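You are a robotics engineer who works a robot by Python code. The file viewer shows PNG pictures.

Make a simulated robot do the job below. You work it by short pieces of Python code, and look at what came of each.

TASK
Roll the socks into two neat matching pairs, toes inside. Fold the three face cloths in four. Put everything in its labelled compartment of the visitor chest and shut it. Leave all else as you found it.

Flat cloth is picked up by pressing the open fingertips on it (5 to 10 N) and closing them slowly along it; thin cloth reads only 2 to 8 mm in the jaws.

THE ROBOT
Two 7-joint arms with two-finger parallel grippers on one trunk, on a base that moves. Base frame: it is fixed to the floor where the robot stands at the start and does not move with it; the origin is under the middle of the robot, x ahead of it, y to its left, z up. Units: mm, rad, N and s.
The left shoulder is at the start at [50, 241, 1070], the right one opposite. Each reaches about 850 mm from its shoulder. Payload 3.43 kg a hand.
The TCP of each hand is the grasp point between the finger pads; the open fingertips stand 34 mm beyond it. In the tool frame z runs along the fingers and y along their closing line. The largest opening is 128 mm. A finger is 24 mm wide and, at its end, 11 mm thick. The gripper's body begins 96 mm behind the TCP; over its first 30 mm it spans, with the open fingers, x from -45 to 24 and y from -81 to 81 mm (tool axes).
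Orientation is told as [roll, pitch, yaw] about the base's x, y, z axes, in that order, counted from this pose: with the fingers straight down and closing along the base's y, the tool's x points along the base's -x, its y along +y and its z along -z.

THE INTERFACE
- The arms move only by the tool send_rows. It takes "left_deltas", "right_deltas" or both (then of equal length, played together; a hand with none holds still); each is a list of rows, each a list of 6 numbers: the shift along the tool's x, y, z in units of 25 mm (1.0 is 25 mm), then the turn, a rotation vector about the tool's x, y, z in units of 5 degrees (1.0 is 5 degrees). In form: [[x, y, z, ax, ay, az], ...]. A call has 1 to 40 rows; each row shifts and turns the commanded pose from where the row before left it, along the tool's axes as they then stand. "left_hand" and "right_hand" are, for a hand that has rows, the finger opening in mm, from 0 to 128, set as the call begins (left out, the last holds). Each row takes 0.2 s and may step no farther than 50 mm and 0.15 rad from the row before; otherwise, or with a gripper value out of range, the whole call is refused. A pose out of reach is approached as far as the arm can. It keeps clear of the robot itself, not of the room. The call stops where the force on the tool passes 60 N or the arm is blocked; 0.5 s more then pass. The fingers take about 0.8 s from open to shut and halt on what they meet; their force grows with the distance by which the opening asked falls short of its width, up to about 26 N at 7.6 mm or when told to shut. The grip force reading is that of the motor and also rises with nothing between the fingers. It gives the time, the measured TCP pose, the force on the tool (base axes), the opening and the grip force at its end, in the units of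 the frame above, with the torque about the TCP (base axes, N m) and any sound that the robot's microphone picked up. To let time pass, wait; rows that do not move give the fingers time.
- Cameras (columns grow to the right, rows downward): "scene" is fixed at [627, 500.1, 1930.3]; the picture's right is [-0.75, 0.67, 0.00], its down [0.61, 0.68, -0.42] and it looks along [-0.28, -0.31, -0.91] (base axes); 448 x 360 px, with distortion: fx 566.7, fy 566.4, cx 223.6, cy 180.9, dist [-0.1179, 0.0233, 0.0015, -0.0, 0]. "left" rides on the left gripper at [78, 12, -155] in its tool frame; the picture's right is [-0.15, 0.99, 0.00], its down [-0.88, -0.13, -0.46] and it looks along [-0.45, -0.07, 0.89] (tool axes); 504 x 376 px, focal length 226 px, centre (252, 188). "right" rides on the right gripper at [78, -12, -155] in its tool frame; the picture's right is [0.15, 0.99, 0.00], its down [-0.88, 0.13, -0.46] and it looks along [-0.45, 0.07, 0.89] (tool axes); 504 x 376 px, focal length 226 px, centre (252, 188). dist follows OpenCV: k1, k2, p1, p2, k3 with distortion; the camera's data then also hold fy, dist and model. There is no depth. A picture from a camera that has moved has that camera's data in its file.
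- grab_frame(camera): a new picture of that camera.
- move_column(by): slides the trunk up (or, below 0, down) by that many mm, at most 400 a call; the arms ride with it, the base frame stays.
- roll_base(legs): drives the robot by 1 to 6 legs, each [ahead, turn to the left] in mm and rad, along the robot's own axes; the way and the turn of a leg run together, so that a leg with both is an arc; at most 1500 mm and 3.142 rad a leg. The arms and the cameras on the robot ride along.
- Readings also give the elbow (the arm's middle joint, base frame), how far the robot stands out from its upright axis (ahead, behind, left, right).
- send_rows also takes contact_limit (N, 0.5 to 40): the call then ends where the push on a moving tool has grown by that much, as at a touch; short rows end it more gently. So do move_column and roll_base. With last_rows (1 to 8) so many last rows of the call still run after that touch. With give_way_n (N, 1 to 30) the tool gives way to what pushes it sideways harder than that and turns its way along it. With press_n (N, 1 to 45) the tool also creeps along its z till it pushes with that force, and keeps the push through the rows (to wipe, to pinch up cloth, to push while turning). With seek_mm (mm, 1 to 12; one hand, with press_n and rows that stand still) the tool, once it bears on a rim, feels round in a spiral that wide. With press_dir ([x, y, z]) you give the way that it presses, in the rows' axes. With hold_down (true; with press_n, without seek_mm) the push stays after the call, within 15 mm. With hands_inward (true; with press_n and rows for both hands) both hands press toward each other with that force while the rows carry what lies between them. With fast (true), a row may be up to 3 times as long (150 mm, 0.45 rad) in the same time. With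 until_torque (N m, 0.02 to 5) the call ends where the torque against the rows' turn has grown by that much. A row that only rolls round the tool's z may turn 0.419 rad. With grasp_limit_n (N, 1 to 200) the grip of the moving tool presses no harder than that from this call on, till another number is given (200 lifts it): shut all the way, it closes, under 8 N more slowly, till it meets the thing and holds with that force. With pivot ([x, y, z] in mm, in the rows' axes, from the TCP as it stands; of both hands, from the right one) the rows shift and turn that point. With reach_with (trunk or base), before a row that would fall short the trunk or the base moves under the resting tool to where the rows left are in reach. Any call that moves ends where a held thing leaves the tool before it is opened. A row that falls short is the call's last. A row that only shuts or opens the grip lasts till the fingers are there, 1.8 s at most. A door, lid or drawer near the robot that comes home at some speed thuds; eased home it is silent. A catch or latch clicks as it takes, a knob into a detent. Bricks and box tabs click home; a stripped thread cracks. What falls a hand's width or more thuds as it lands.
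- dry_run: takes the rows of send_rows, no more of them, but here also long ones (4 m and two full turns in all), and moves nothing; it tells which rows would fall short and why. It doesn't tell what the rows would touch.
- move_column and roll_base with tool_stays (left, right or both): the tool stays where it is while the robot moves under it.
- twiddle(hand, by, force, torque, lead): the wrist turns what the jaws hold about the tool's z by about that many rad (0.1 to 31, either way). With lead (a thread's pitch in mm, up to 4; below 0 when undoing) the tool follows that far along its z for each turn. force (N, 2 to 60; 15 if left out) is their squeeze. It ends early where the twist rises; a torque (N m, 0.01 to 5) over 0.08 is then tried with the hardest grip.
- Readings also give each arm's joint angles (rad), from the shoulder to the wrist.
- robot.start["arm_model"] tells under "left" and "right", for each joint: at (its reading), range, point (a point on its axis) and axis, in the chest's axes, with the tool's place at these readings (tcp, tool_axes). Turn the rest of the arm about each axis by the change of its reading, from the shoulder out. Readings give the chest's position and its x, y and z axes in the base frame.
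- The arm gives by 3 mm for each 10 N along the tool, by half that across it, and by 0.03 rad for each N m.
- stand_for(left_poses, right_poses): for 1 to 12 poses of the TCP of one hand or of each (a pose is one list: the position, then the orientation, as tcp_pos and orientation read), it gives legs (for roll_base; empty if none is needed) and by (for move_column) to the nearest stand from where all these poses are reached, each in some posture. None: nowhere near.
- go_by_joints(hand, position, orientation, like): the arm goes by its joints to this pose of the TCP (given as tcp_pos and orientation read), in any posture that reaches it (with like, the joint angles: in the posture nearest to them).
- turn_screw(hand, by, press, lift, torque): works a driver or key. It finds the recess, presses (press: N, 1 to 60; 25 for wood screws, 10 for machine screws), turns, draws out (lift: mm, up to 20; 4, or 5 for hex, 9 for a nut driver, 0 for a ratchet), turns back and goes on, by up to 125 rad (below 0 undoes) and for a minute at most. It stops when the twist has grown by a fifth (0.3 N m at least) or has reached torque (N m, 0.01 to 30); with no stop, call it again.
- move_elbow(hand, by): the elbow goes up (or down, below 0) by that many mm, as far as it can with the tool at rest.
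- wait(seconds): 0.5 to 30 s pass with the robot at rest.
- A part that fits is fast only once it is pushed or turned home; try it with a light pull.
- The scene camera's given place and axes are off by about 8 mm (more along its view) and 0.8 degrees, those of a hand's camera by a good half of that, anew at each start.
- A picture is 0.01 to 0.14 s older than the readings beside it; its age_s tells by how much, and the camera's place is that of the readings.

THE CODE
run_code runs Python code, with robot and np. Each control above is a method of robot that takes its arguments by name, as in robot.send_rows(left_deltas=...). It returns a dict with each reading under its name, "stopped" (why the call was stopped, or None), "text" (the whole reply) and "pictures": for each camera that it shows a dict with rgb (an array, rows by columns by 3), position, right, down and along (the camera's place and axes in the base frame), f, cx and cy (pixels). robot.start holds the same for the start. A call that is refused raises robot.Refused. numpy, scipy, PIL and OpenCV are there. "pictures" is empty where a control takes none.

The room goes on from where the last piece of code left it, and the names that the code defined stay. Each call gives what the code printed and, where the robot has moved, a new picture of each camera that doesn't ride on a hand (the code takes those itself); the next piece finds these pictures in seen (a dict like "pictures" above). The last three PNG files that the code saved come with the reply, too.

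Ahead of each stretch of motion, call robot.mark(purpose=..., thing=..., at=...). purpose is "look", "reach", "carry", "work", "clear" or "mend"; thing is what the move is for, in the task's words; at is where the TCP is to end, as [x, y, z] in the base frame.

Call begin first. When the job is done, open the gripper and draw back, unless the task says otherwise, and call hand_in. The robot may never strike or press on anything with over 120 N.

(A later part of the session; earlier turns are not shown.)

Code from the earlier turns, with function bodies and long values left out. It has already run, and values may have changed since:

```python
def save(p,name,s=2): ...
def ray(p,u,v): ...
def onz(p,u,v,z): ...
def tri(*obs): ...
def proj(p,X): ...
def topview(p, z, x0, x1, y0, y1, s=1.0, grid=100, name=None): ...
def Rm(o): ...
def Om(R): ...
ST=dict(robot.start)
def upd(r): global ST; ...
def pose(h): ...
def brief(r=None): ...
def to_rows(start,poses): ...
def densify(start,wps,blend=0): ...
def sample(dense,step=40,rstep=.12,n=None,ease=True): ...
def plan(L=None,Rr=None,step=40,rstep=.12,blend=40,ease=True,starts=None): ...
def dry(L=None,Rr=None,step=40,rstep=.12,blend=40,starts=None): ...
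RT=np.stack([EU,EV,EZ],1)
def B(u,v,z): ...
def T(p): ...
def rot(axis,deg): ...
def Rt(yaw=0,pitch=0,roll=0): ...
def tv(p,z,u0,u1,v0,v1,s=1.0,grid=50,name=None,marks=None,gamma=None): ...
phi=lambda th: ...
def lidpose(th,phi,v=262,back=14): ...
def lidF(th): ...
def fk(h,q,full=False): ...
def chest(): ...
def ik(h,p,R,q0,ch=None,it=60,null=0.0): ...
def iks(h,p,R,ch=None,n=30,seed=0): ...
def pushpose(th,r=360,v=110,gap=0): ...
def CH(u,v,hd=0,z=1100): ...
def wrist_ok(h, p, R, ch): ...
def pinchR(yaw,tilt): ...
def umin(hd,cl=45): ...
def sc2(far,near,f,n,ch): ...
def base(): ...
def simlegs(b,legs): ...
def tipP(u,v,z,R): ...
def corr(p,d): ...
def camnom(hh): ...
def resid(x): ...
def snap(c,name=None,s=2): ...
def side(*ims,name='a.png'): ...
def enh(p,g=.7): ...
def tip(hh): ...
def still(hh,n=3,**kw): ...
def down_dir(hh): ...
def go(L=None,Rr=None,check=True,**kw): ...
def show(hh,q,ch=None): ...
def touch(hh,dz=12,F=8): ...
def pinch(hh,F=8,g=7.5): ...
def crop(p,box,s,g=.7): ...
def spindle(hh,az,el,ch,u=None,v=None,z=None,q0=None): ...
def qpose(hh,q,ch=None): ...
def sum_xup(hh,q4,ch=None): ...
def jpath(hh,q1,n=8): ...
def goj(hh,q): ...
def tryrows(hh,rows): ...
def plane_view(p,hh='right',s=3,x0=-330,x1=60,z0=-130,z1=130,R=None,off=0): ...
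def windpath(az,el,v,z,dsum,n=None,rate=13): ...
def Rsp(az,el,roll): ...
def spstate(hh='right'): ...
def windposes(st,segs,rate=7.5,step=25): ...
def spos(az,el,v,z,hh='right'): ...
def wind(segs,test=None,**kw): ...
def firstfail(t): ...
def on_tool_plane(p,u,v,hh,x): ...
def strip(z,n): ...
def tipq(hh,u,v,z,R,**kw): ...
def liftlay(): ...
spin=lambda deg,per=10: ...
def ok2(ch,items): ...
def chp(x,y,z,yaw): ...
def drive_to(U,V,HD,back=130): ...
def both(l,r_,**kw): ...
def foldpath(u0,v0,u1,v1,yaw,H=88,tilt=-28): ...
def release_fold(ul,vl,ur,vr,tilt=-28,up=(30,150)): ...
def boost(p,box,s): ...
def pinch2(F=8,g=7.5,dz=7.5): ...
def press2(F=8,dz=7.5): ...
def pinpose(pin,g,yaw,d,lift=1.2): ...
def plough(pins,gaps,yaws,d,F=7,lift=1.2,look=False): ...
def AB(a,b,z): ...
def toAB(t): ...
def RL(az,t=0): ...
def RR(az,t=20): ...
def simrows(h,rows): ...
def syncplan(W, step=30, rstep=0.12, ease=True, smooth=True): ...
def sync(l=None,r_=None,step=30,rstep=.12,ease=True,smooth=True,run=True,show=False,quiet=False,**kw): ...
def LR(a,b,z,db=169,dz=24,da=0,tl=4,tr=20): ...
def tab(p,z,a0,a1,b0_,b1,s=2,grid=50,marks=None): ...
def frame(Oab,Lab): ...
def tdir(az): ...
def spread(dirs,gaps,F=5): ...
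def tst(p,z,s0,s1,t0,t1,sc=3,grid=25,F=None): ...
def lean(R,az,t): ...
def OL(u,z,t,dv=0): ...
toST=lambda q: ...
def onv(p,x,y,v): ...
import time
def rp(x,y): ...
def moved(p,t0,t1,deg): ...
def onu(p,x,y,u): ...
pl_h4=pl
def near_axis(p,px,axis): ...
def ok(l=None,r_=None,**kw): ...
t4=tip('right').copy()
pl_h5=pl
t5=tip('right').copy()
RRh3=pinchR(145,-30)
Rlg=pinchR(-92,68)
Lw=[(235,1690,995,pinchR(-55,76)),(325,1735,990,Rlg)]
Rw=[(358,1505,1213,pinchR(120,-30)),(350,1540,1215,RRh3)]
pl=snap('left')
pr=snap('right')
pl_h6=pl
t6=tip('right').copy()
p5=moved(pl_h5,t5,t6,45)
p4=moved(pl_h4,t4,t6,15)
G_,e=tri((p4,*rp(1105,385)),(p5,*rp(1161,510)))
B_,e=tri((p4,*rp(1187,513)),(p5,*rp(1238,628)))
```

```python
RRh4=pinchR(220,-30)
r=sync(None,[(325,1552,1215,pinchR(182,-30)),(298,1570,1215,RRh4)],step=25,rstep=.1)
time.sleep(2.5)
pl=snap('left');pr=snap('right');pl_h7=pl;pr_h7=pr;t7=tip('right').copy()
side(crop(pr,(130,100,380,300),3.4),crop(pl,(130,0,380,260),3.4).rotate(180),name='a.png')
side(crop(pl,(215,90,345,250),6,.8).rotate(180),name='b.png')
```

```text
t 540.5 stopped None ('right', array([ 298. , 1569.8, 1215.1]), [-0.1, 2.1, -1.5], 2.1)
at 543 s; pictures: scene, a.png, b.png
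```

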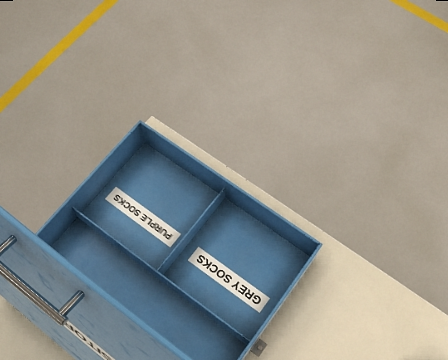

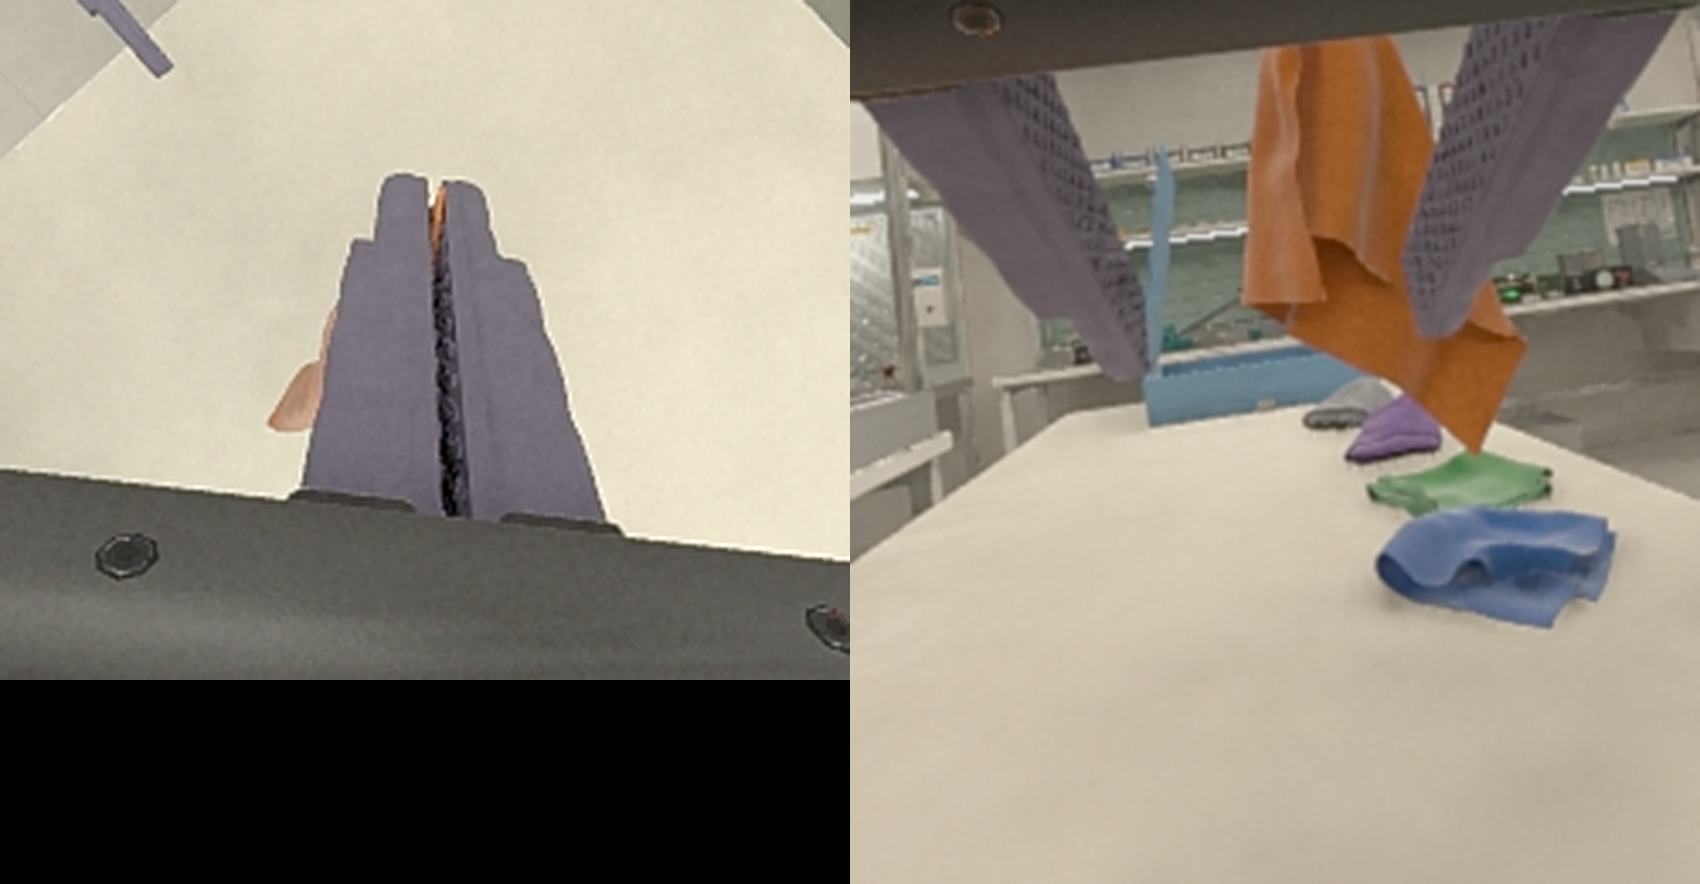

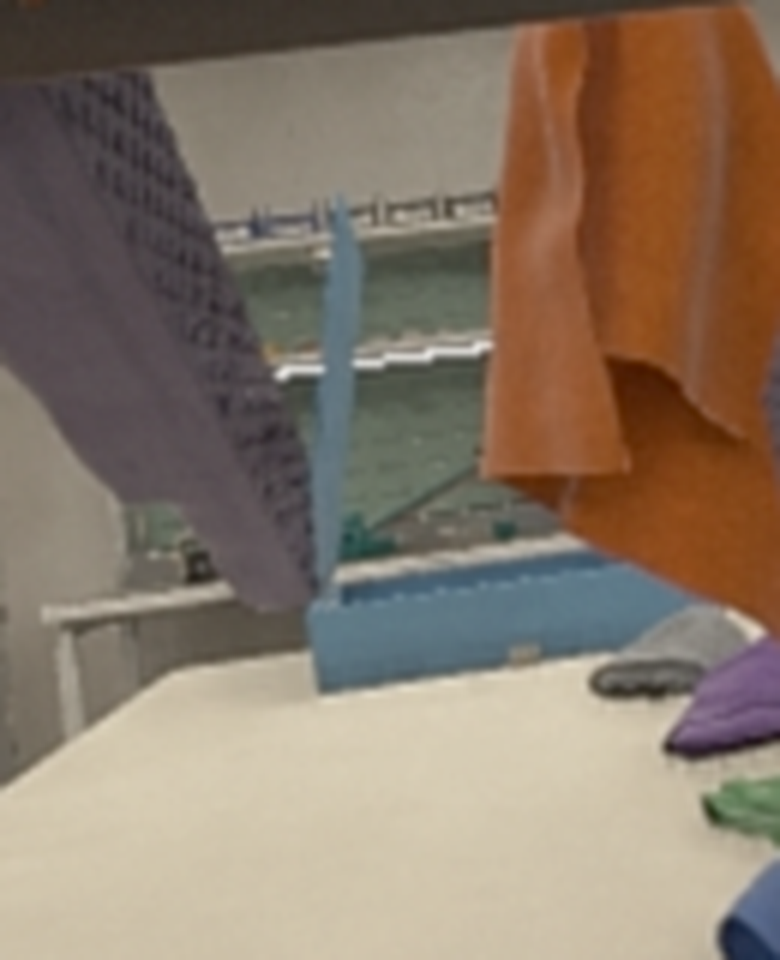

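```python
p6=moved(pl_h6,t6,t7,75);p5=moved(pl_h5,t5,t7,120);p4=moved(pl_h4,t4,t7,90)
for nm,o_ in [('X',[(p6,1190,315),(pl_h7,1325,302)]),('H',[(p5,1440,362),(pl_h7,1243,303)]),('H',[(p4,1372,291),(pl_h7,1243,303)]),('b',[(p6,1183,263),(pl_h7,1315,238)]),('b2',[(p6,1183,263),(pl_h7,1345,246)]),('B',[(p6,1312,515),(pl_h7,1478,452)]),('G',[(p6,1295,405),(pl_h7,1525,345)]),('d',[(p6,1238,285),(pl_h7,1388,282)]),('hem',[(p6,1170,180),(pl_h7,1295,175)])]:
    x,e=tri(*[(p,*rp(a,b)) for p,a,b in o_]);print(nm,T(x).round(),e)
side(crop(pl,(190,150,280,250),9,.9).rotate(180),name='b.png')
```

```text
X [ 290. 1578.  993.] [1.3, 1.3]
H [ 326. 1524.  998.] [1.8, 1.8]
H [ 328. 1515.  995.] [2.4, 2.4]
b [ 291. 1578. 1022.] [0.9, 0.9]
b2 [ 277. 1581. 1018.] [1.6, 1.6]
B [ 219. 1552.  905.] [0.8, 0.8]
G [ 191. 1563.  955.] [1.2, 1.2]
d [ 255. 1561. 1001.] [3.9, 3.9]
hem [ 295. 1577. 1060.] [5.3, 5.3]
at 543 s; pictures: b.png
```

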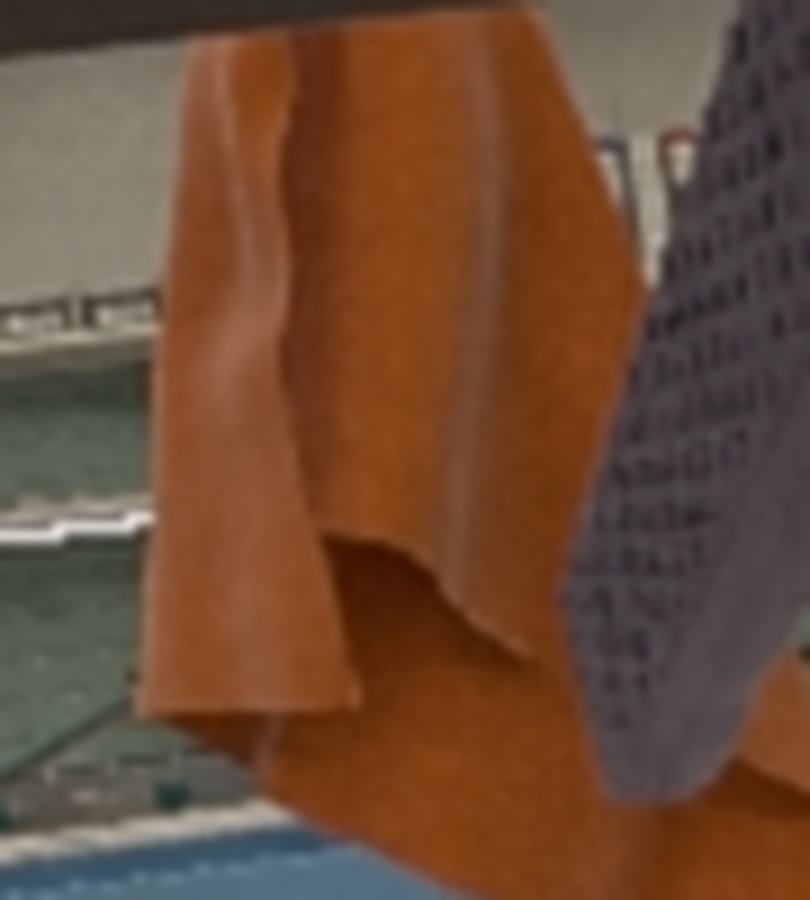

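```python
azg=-68;Rlg=pinchR(azg,90);dg=np.array([np.cos(np.radians(azg)),np.sin(np.radians(azg)),0]);Xc=np.array([292,1578,1000.])
robot.mark(purpose='mend',thing='orange face cloth',at=[float(x) for x in tipP(*(Xc+dg*27),Rlg)[0]])
r=sync([(*(Xc-dg*85),pinchR(-72,86)),(*(Xc-dg*22),Rlg)],None,step=22,rstep=.1,left_hand=30)
pl=snap('left');pl_h8=pl
side(crop(pl,(190,110,320,250),6.5,.9).rotate(180),name='a.png')
print(proj(pl,B(290,1578,993))[0],proj(pl,B(291,1578,1022))[0])
```

```text
t 545.2 stopped None ('left', array([ 283.1, 1597.8, 1001.2]), [1.5, 1.8, -0.3], 29.7)
[[252.07 152.15]] [[256.84 178.49]]
at 545 s; pictures: scene, a.png
```

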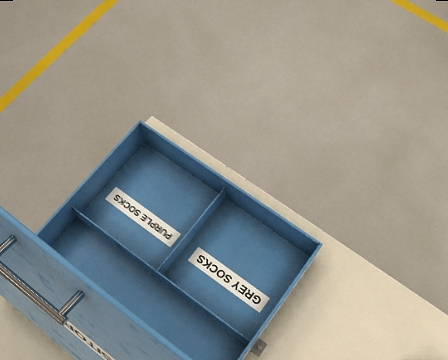

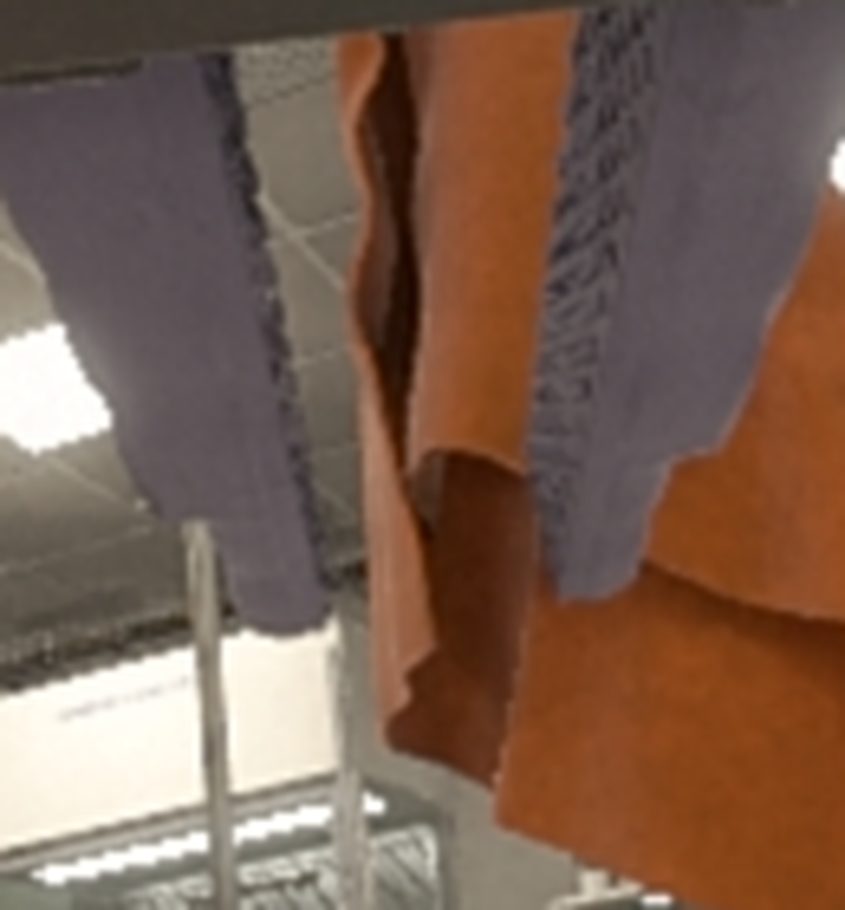

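```python
r=sync([(*(Xc+dg*28+[0,0,2]),Rlg)],None,step=16)
pl=snap('left');I1=crop(pl,(200,120,310,240),7,.9).rotate(180)
r=still('left',2,left_hand=0);print(ST['left_finger_gap'],ST['left_gripper_force'])
pl=snap('left')
side(I1,crop(pl,(200,120,310,240),7,.9).rotate(180),name='a.png')
```

```text
t 546.8 stopped None ('left', array([ 302.6, 1552.6, 1001.3]), [1.0, 0.3, 0.5], 29.7)
1.8 25.8
at 548 s; pictures: scene, a.png
```

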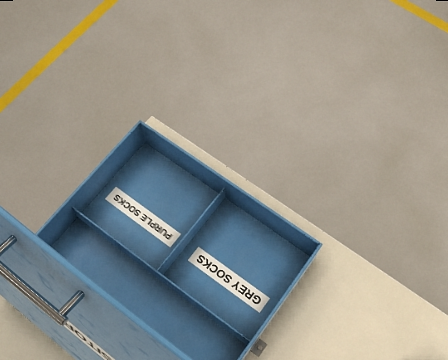

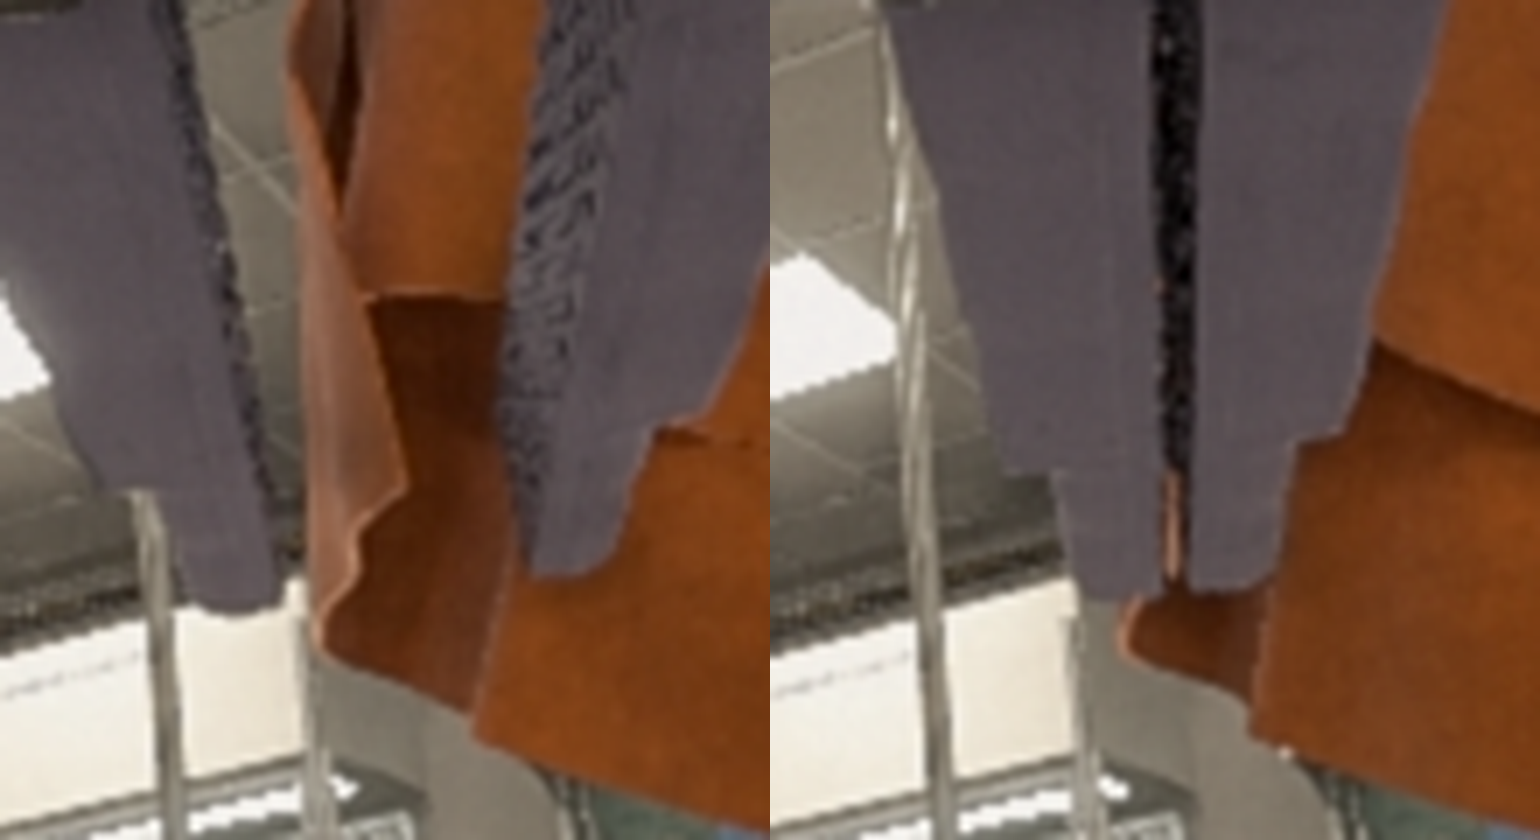

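```python
RRt=lean(Rt(142),52,45);RLt=lean(Rt(-90),0,12)
Lw=[(320,1620,1055,pinchR(-75,66)),(365,1722,1085,lean(pinchR(-85,30),0,6)),(400,1788,1085,RLt)]
Rw=[(315,1563,1212,lean(Rt(195),45,33)),(362,1570,1165,lean(Rt(165),50,40)),(400,1582,1085,RRt)]
sync(Lw,Rw,step=25,rstep=.1,run=False,show=True)
```

```text
[[ 304. 1559. 1008.  299. 1569. 1215.  207.]
 [ 307. 1573. 1021.  302. 1567. 1215.  194.]
 [ 310. 1586. 1033.  305. 1565. 1214.  182.]
 [ 314. 1600. 1043.  309. 1564. 1213.  174.]
 [ 318. 1614. 1052.  313. 1563. 1212.  168.]
 [ 323. 1628. 1058.  318. 1563. 1211.  166.]
 [ 328. 1642. 1065.  323. 1563. 1208.  163.]
 [ 334. 1657. 1070.  330. 1564. 1202.  162.]
 [ 341. 1672. 1075.  337. 1565. 1196.  161.]
 [ 348. 1687. 1080.  344. 1567. 1188.  162.]
 [ 355. 1701. 1083.  351. 1568. 1179.  164.]
 [ 361. 1715. 1085.  358. 1569. 1170.  169.]
 [ 368. 1727. 1085.  365. 1571. 1161.  174.]
 [ 374. 1739. 1085.  371. 1572. 1150.  180.]
 [ 380. 1751. 1085.  378. 1574. 1138.  185.]
 [ 386. 1762. 1085.  384. 1576. 1124.  190.]
 [ 391. 1773. 1085.  391. 1578. 1109.  196.]
 [ 397. 1783. 1085.  397. 1581. 1093.  203.]
 [ 400. 1788. 1085.  400. 1582. 1085.  206.]]
every row is in reach
at 550 s; pictures: scene
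```

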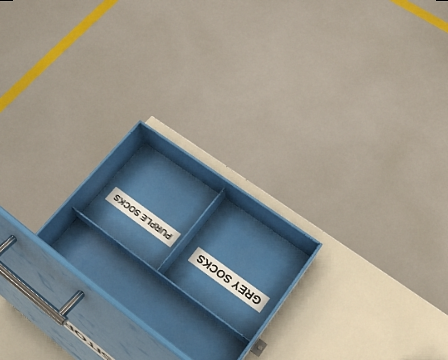

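```python
robot.mark(purpose='work',thing='orange face cloth',at=[float(x) for x in tipP(*Lw[-1])[0]])
r=sync(Lw,Rw,step=25,rstep=.1)
time.sleep(1.5)
pl=snap('left');pr=snap('right');pl_h9=pl;pr_h9=pr
side(crop(pl,(80,0,430,260),2.6),crop(pr,(80,0,430,260),2.6),name='a.png')
```

```text
t 554.2 stopped None ('left', array([ 400.3, 1789.1, 1084.6]), [0.3, -0.5, 2.0], 1.8) ('right', array([ 400. , 1581.6, 1084.8]), [-0.9, 2.1, 1.7], 2.1)
at 556 s; pictures: scene, a.png
```

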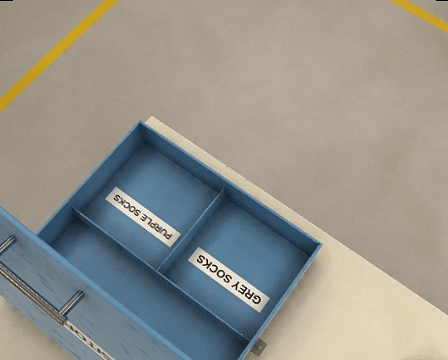

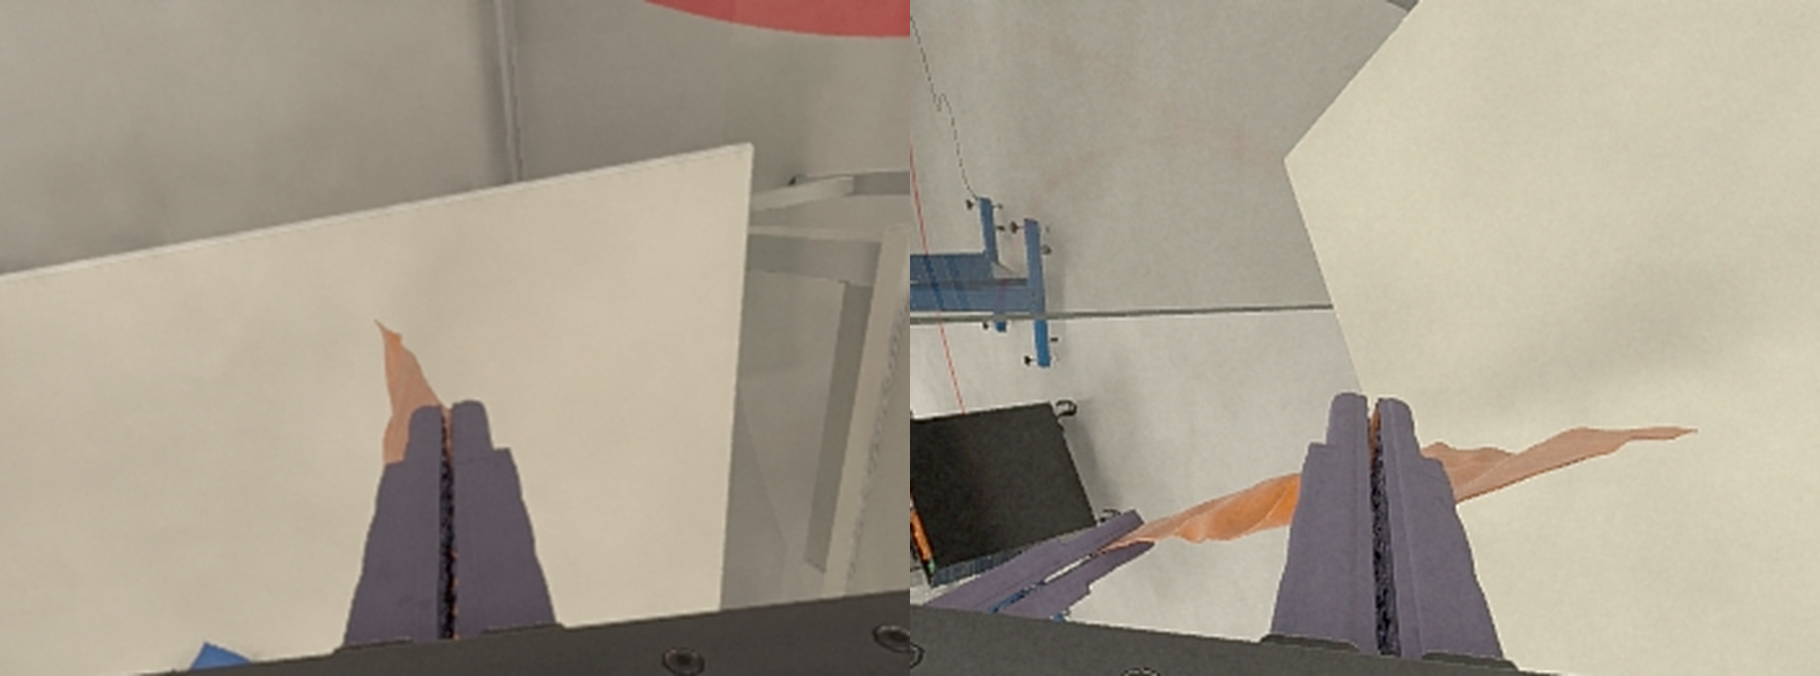

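```python
for z in (880,860,840,820):
    a_=T(onz(pl,224.6,123.5,z));b_=T(onz(pr,382.7,165.4,z))
    print(z,a_.round(),np.linalg.norm(a_-tip('left')).round(),b_.round(),np.linalg.norm(b_-tip('right')).round())
print(T(pl['position']),T(pr['position']))
side(crop(pl,(200,110,290,200),8,.9),crop(pr,(140,140,400,230),4.3,.9),name='a.png')
```

```text
880 [ 394. 1795.  880.] 205.0 [ 354. 1551.  880.] 212.0
860 [ 396. 1791.  860.] 225.0 [ 353. 1557.  860.] 231.0
840 [ 397. 1788.  840.] 245.0 [ 351. 1563.  840.] 250.0
820 [ 398. 1784.  820.] 265.0 [ 349. 1570.  820.] 270.0
[ 368.64 1866.62 1273.98] [ 382.36 1440.67 1227.82]
at 556 s; pictures: a.png
```

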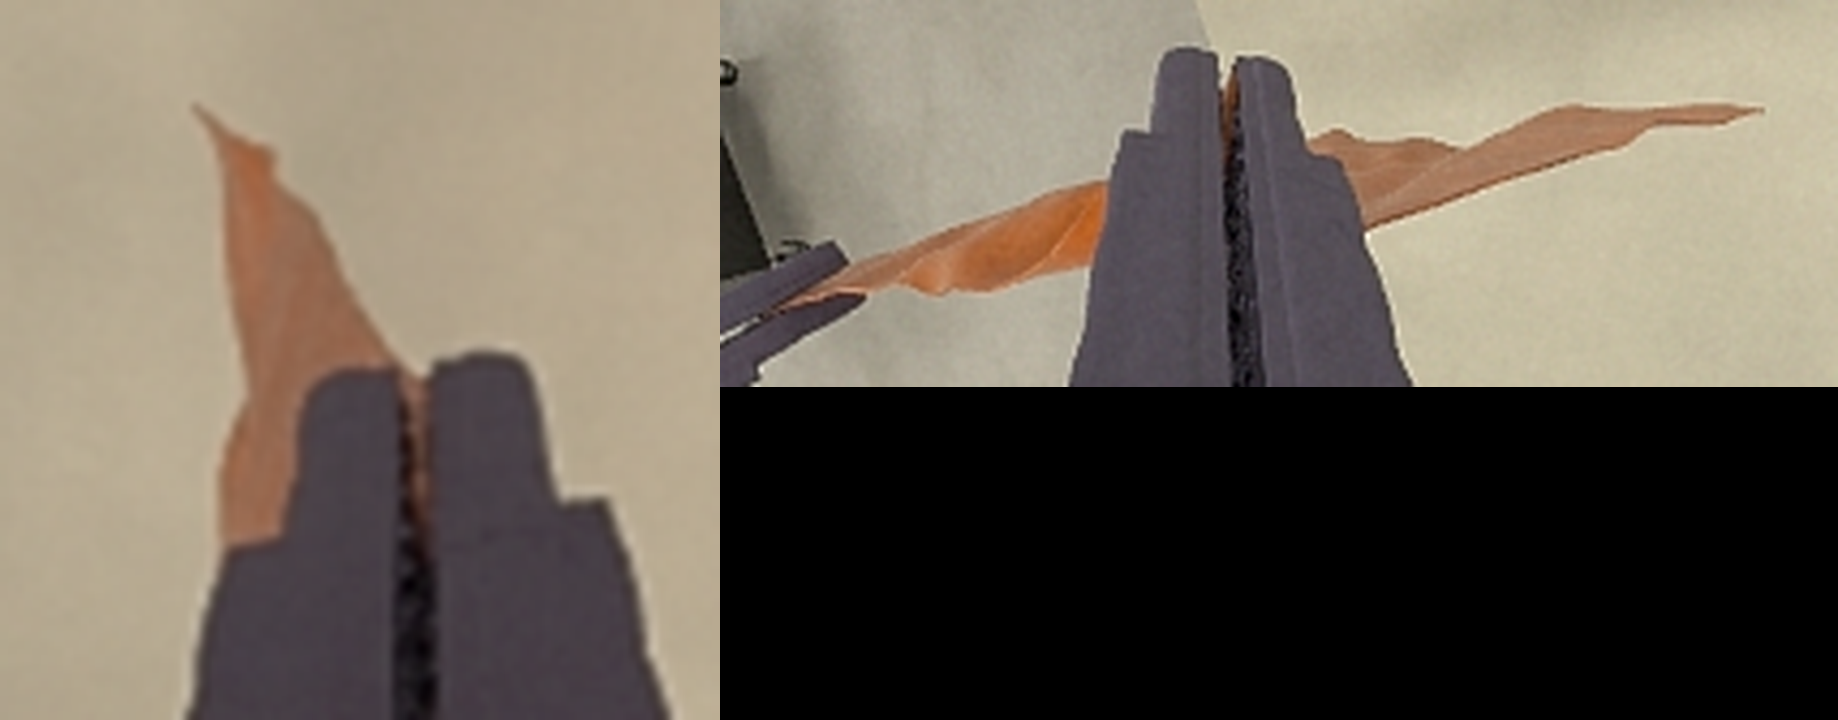

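```python
Lw=[(392,1797,1055,lean(Rt(-90),0,12)),(372,1797,1030,lean(Rt(-90),0,10)),(300,1797,967,lean(Rt(-90),0,5)),(228,1797,905,Rt(-90))]
Rw=[(425,1577,1055,RRt),(405,1577,1030,RRt),(332,1577,969,RRt),(256,1577,910,RRt)]
print(ok(Lw,Rw))
robot.mark(purpose='work',thing='orange face cloth',at=[float(x) for x in tipP(*Lw[-1])[0]])
r=sync(Lw,Rw,step=18,rstep=.1)
pl=snap('left');pr=snap('right');pl_h10=pl;pr_h10=pr
side(crop(pl,(130,20,480,260),2.6),crop(pr,(80,0,430,260),2.6),name='a.png')
side(tv(pl,802,170,440,1500,1860,2.5,50),tv(pr,802,170,440,1500,1860,2.5,50),name='b.png')
```

```text
OK
t 559.7 stopped None ('left', array([ 228.4, 1796.6,  904.4]), [0.2, 0.8, 1.2], 1.8) ('right', array([ 256.4, 1576.1,  911.3]), [0.3, 2.0, -0.5], 2.1)
at 560 s; pictures: scene, a.png, b.png
```

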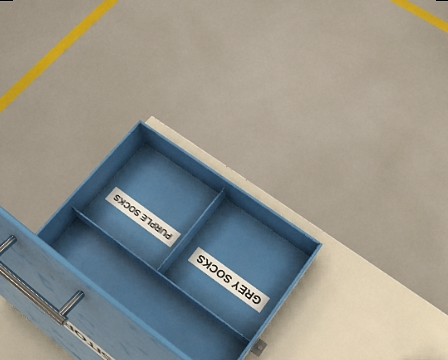

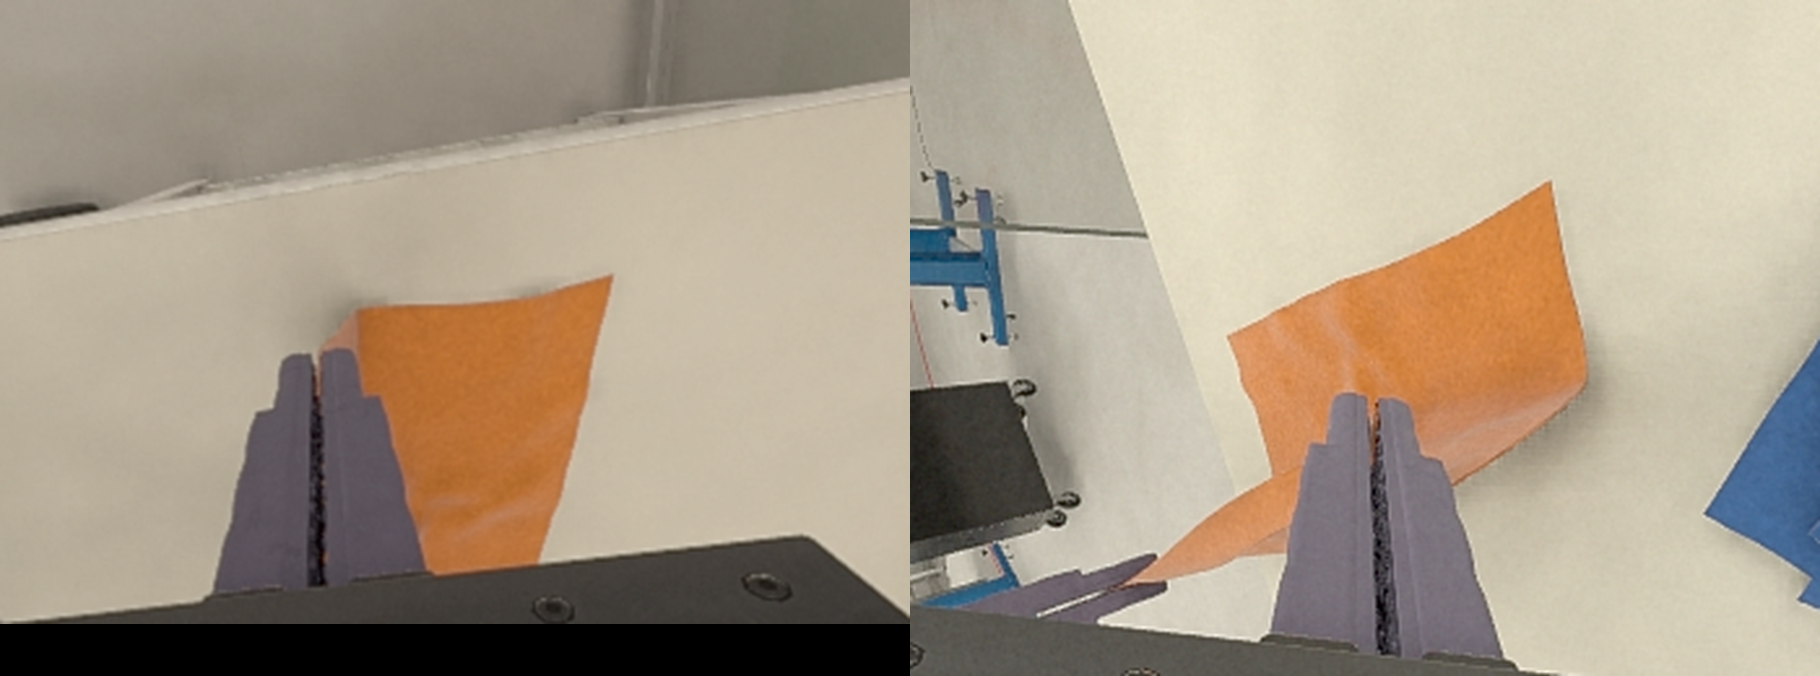

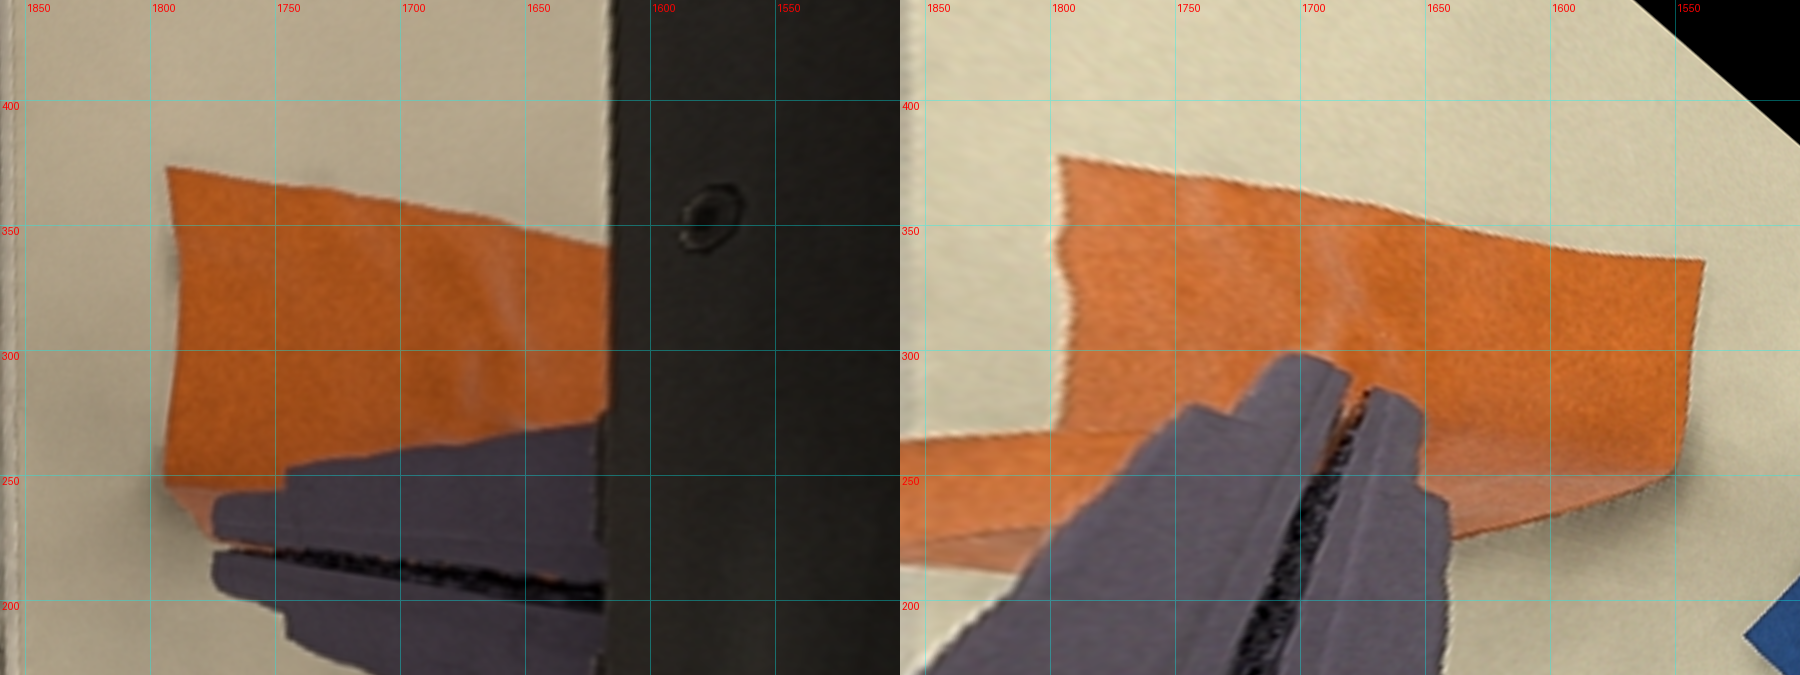

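```python
def tframe(Ouv,Luv,sg=1):
    Ouv=np.array(Ouv,float);s=np.array(Luv,float)-Ouv;s/=np.linalg.norm(s);t=sg*np.array([s[1],-s[0]])
    return (lambda S,Tt,z:(*(Ouv+S*s+Tt*t),z)),np.degrees(np.arctan2(s[1],s[0])),(lambda q:np.array([(np.array(q[:2])-Ouv)@s,(np.array(q[:2])-Ouv)@t,q[2]]))
SO,azo,toSO=tframe((336,1538),(375,1795),-1);print(azo,toSO(tip('left')),toSO(tip('right')))
RRf=lean(Rt(azo+52),azo-38,45);RLf=Rt(azo-180)
Lw=[(*SO(247,118,892),Rt(-93)),(*SO(249,74,855),RLf),(*SO(250,32,818),RLf)]
Rw=[(*SO(26,92,886),lean(Rt(139),49,45)),(*SO(26,54,853),RRf),(*SO(26,10,826),RRf)]
sync(Lw,Rw,step=14,run=False,show=True)
robot.mark(purpose='work',thing='orange face cloth',at=[float(x) for x in tipP(*Lw[-1])[0]])
r=sync(Lw,Rw,step=14,rstep=.08)
pl=snap('left');pr=snap('right')
side(crop(pl,(100,20,450,260),2.6),crop(pr,(80,20,430,260),2.6),name='a.png')
mk=[(336,1538),(375,1795)]
side(tv(pl,803,170,440,1500,1860,2.5,50,marks=mk),tv(pr,803,170,440,1500,1860,2.5,50,marks=mk),name='b.png')
```

```text
81.37114393697507 [239.48 145.21 904.4 ] [ 25.68  84.46 911.35]
[[ 235. 1798.  902.  253. 1577.  905.  222.]
 [ 247. 1799.  897.  250. 1577.  894.  222.]
 [ 258. 1800.  891.  249. 1577.  885.  223.]
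 [ 269. 1799.  884.  253. 1577.  876.  223.]
 [ 278. 1798.  875.  262. 1575.  869.  223.]
 [ 288. 1797.  866.  273. 1574.  861.  224.]
 [ 298. 1796.  857.  284. 1572.  855.  224.]
 [ 308. 1794.  848.  294. 1571.  848.  224.]
 [ 318. 1793.  840.  304. 1569.  841.  224.]
 [ 327. 1792.  831.  314. 1568.  835.  225.]
 [ 337. 1791.  822.  325. 1566.  829.  225.]
 [ 342. 1790.  818.  330. 1565.  826.  225.]]
every row is in reach
t 562.6 stopped None ('left', array([ 341.5, 1789. ,  818.2]), [-1.0, -1.2, 0.9], 1.8) ('right', array([ 329.6, 1565.7,  824.5]), [-1.7, 4.0, 0.4], 2.1)
at 563 s; pictures: scene, a.png, b.png
```

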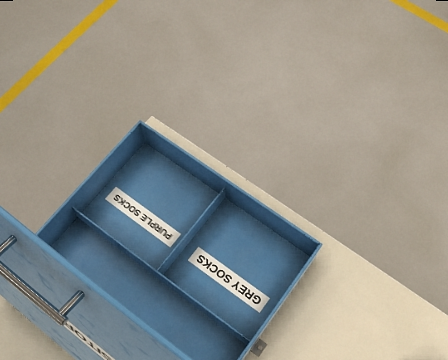

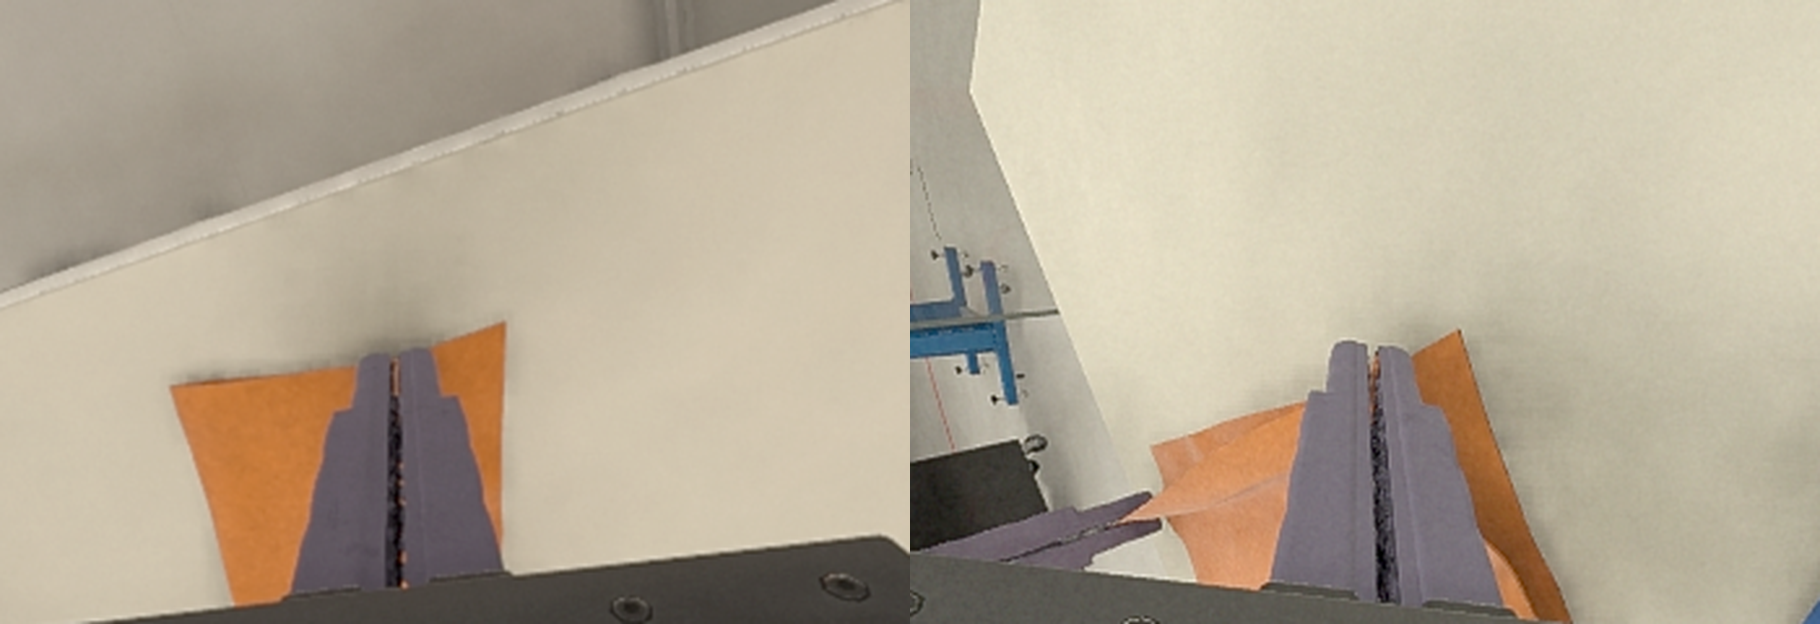

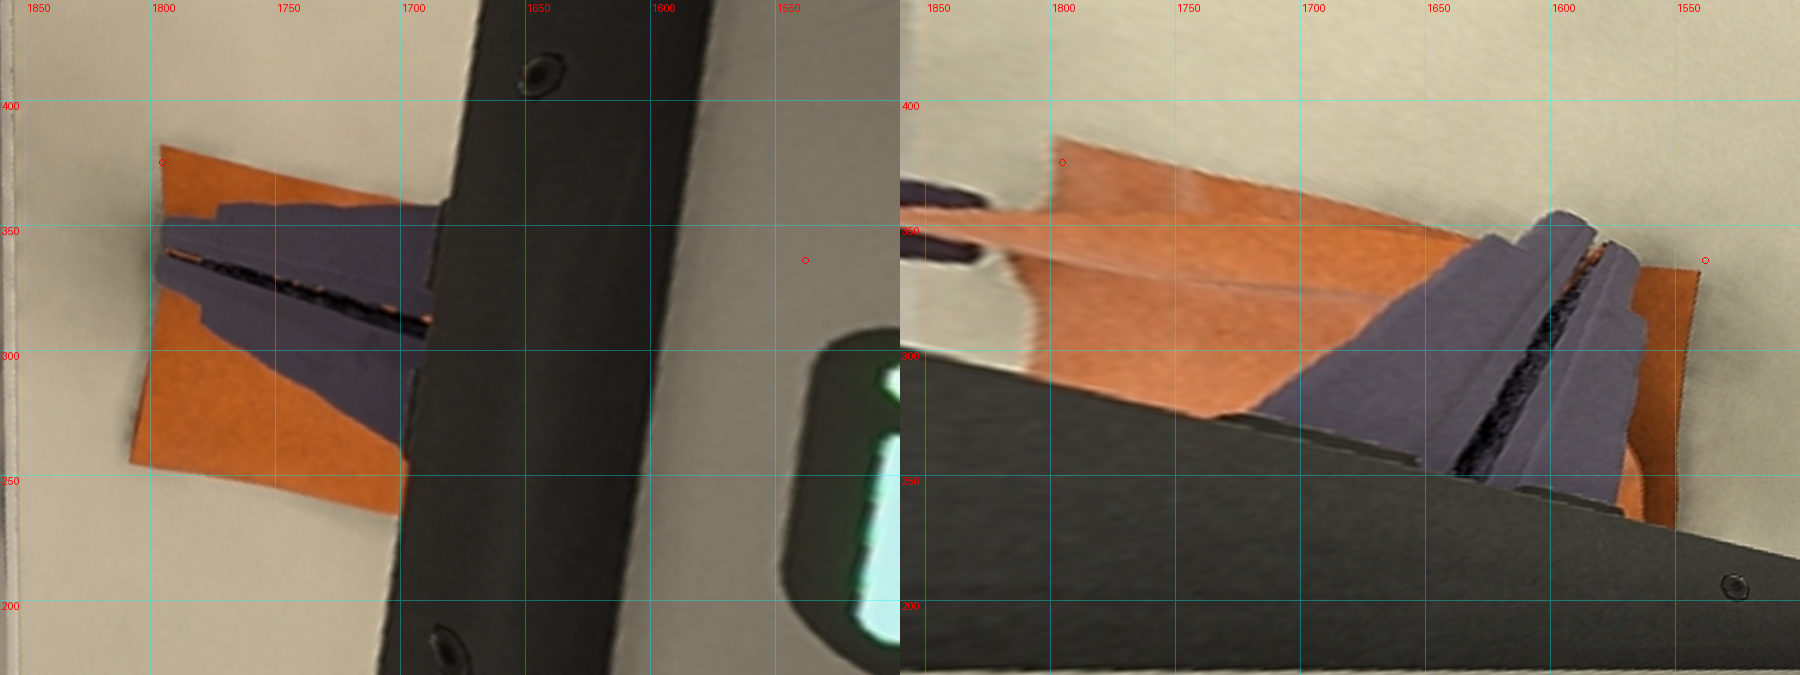

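```python
r=sync([(351,1788,812,RLf)],[(331,1566,820,RRf)],step=8,quiet=True)
robot.mark(purpose='clear',thing='orange face cloth',at=[float(x) for x in tipP(320,1720,880,Rt(-40))[0]])
r=still(['left','right'],2,left_hand=44,right_hand=22)
f_=RT.T@RRf[:,2];tr=tip('right')
Lw=[(356,1788,845,RLf),(335,1760,885,Rt(-70)),(300,1690,880,Rt(-15))]
Rw=[(*(tr-f_*42),RRf),(275,1500,905,lean(Rt(115),43,30)),(215,1450,915,lean(Rt(60),43,10))]
print(ok(Lw,Rw,step=30,rstep=.14))
r=sync(Lw,Rw,step=30,rstep=.14,left_hand=56,right_hand=52)
pl=snap('left');pr=snap('right')
side(crop(pl,(80,20,450,260),2.6),crop(pr,(0,20,350,260),2.4),name='a.png')
side(tv(pl,803,170,440,1500,1860,3,25),name='b.png')
```

```text
OK
t 567.7 stopped None ('left', array([ 300.3, 1690.1,  879.6]), [0.2, 0.3, 1.4], 55.5) ('right', array([ 214.5, 1449.5,  914.3]), [0.1, 1.7, 2.1], 51.9)
at 568 s; pictures: scene, a.png, b.png
```

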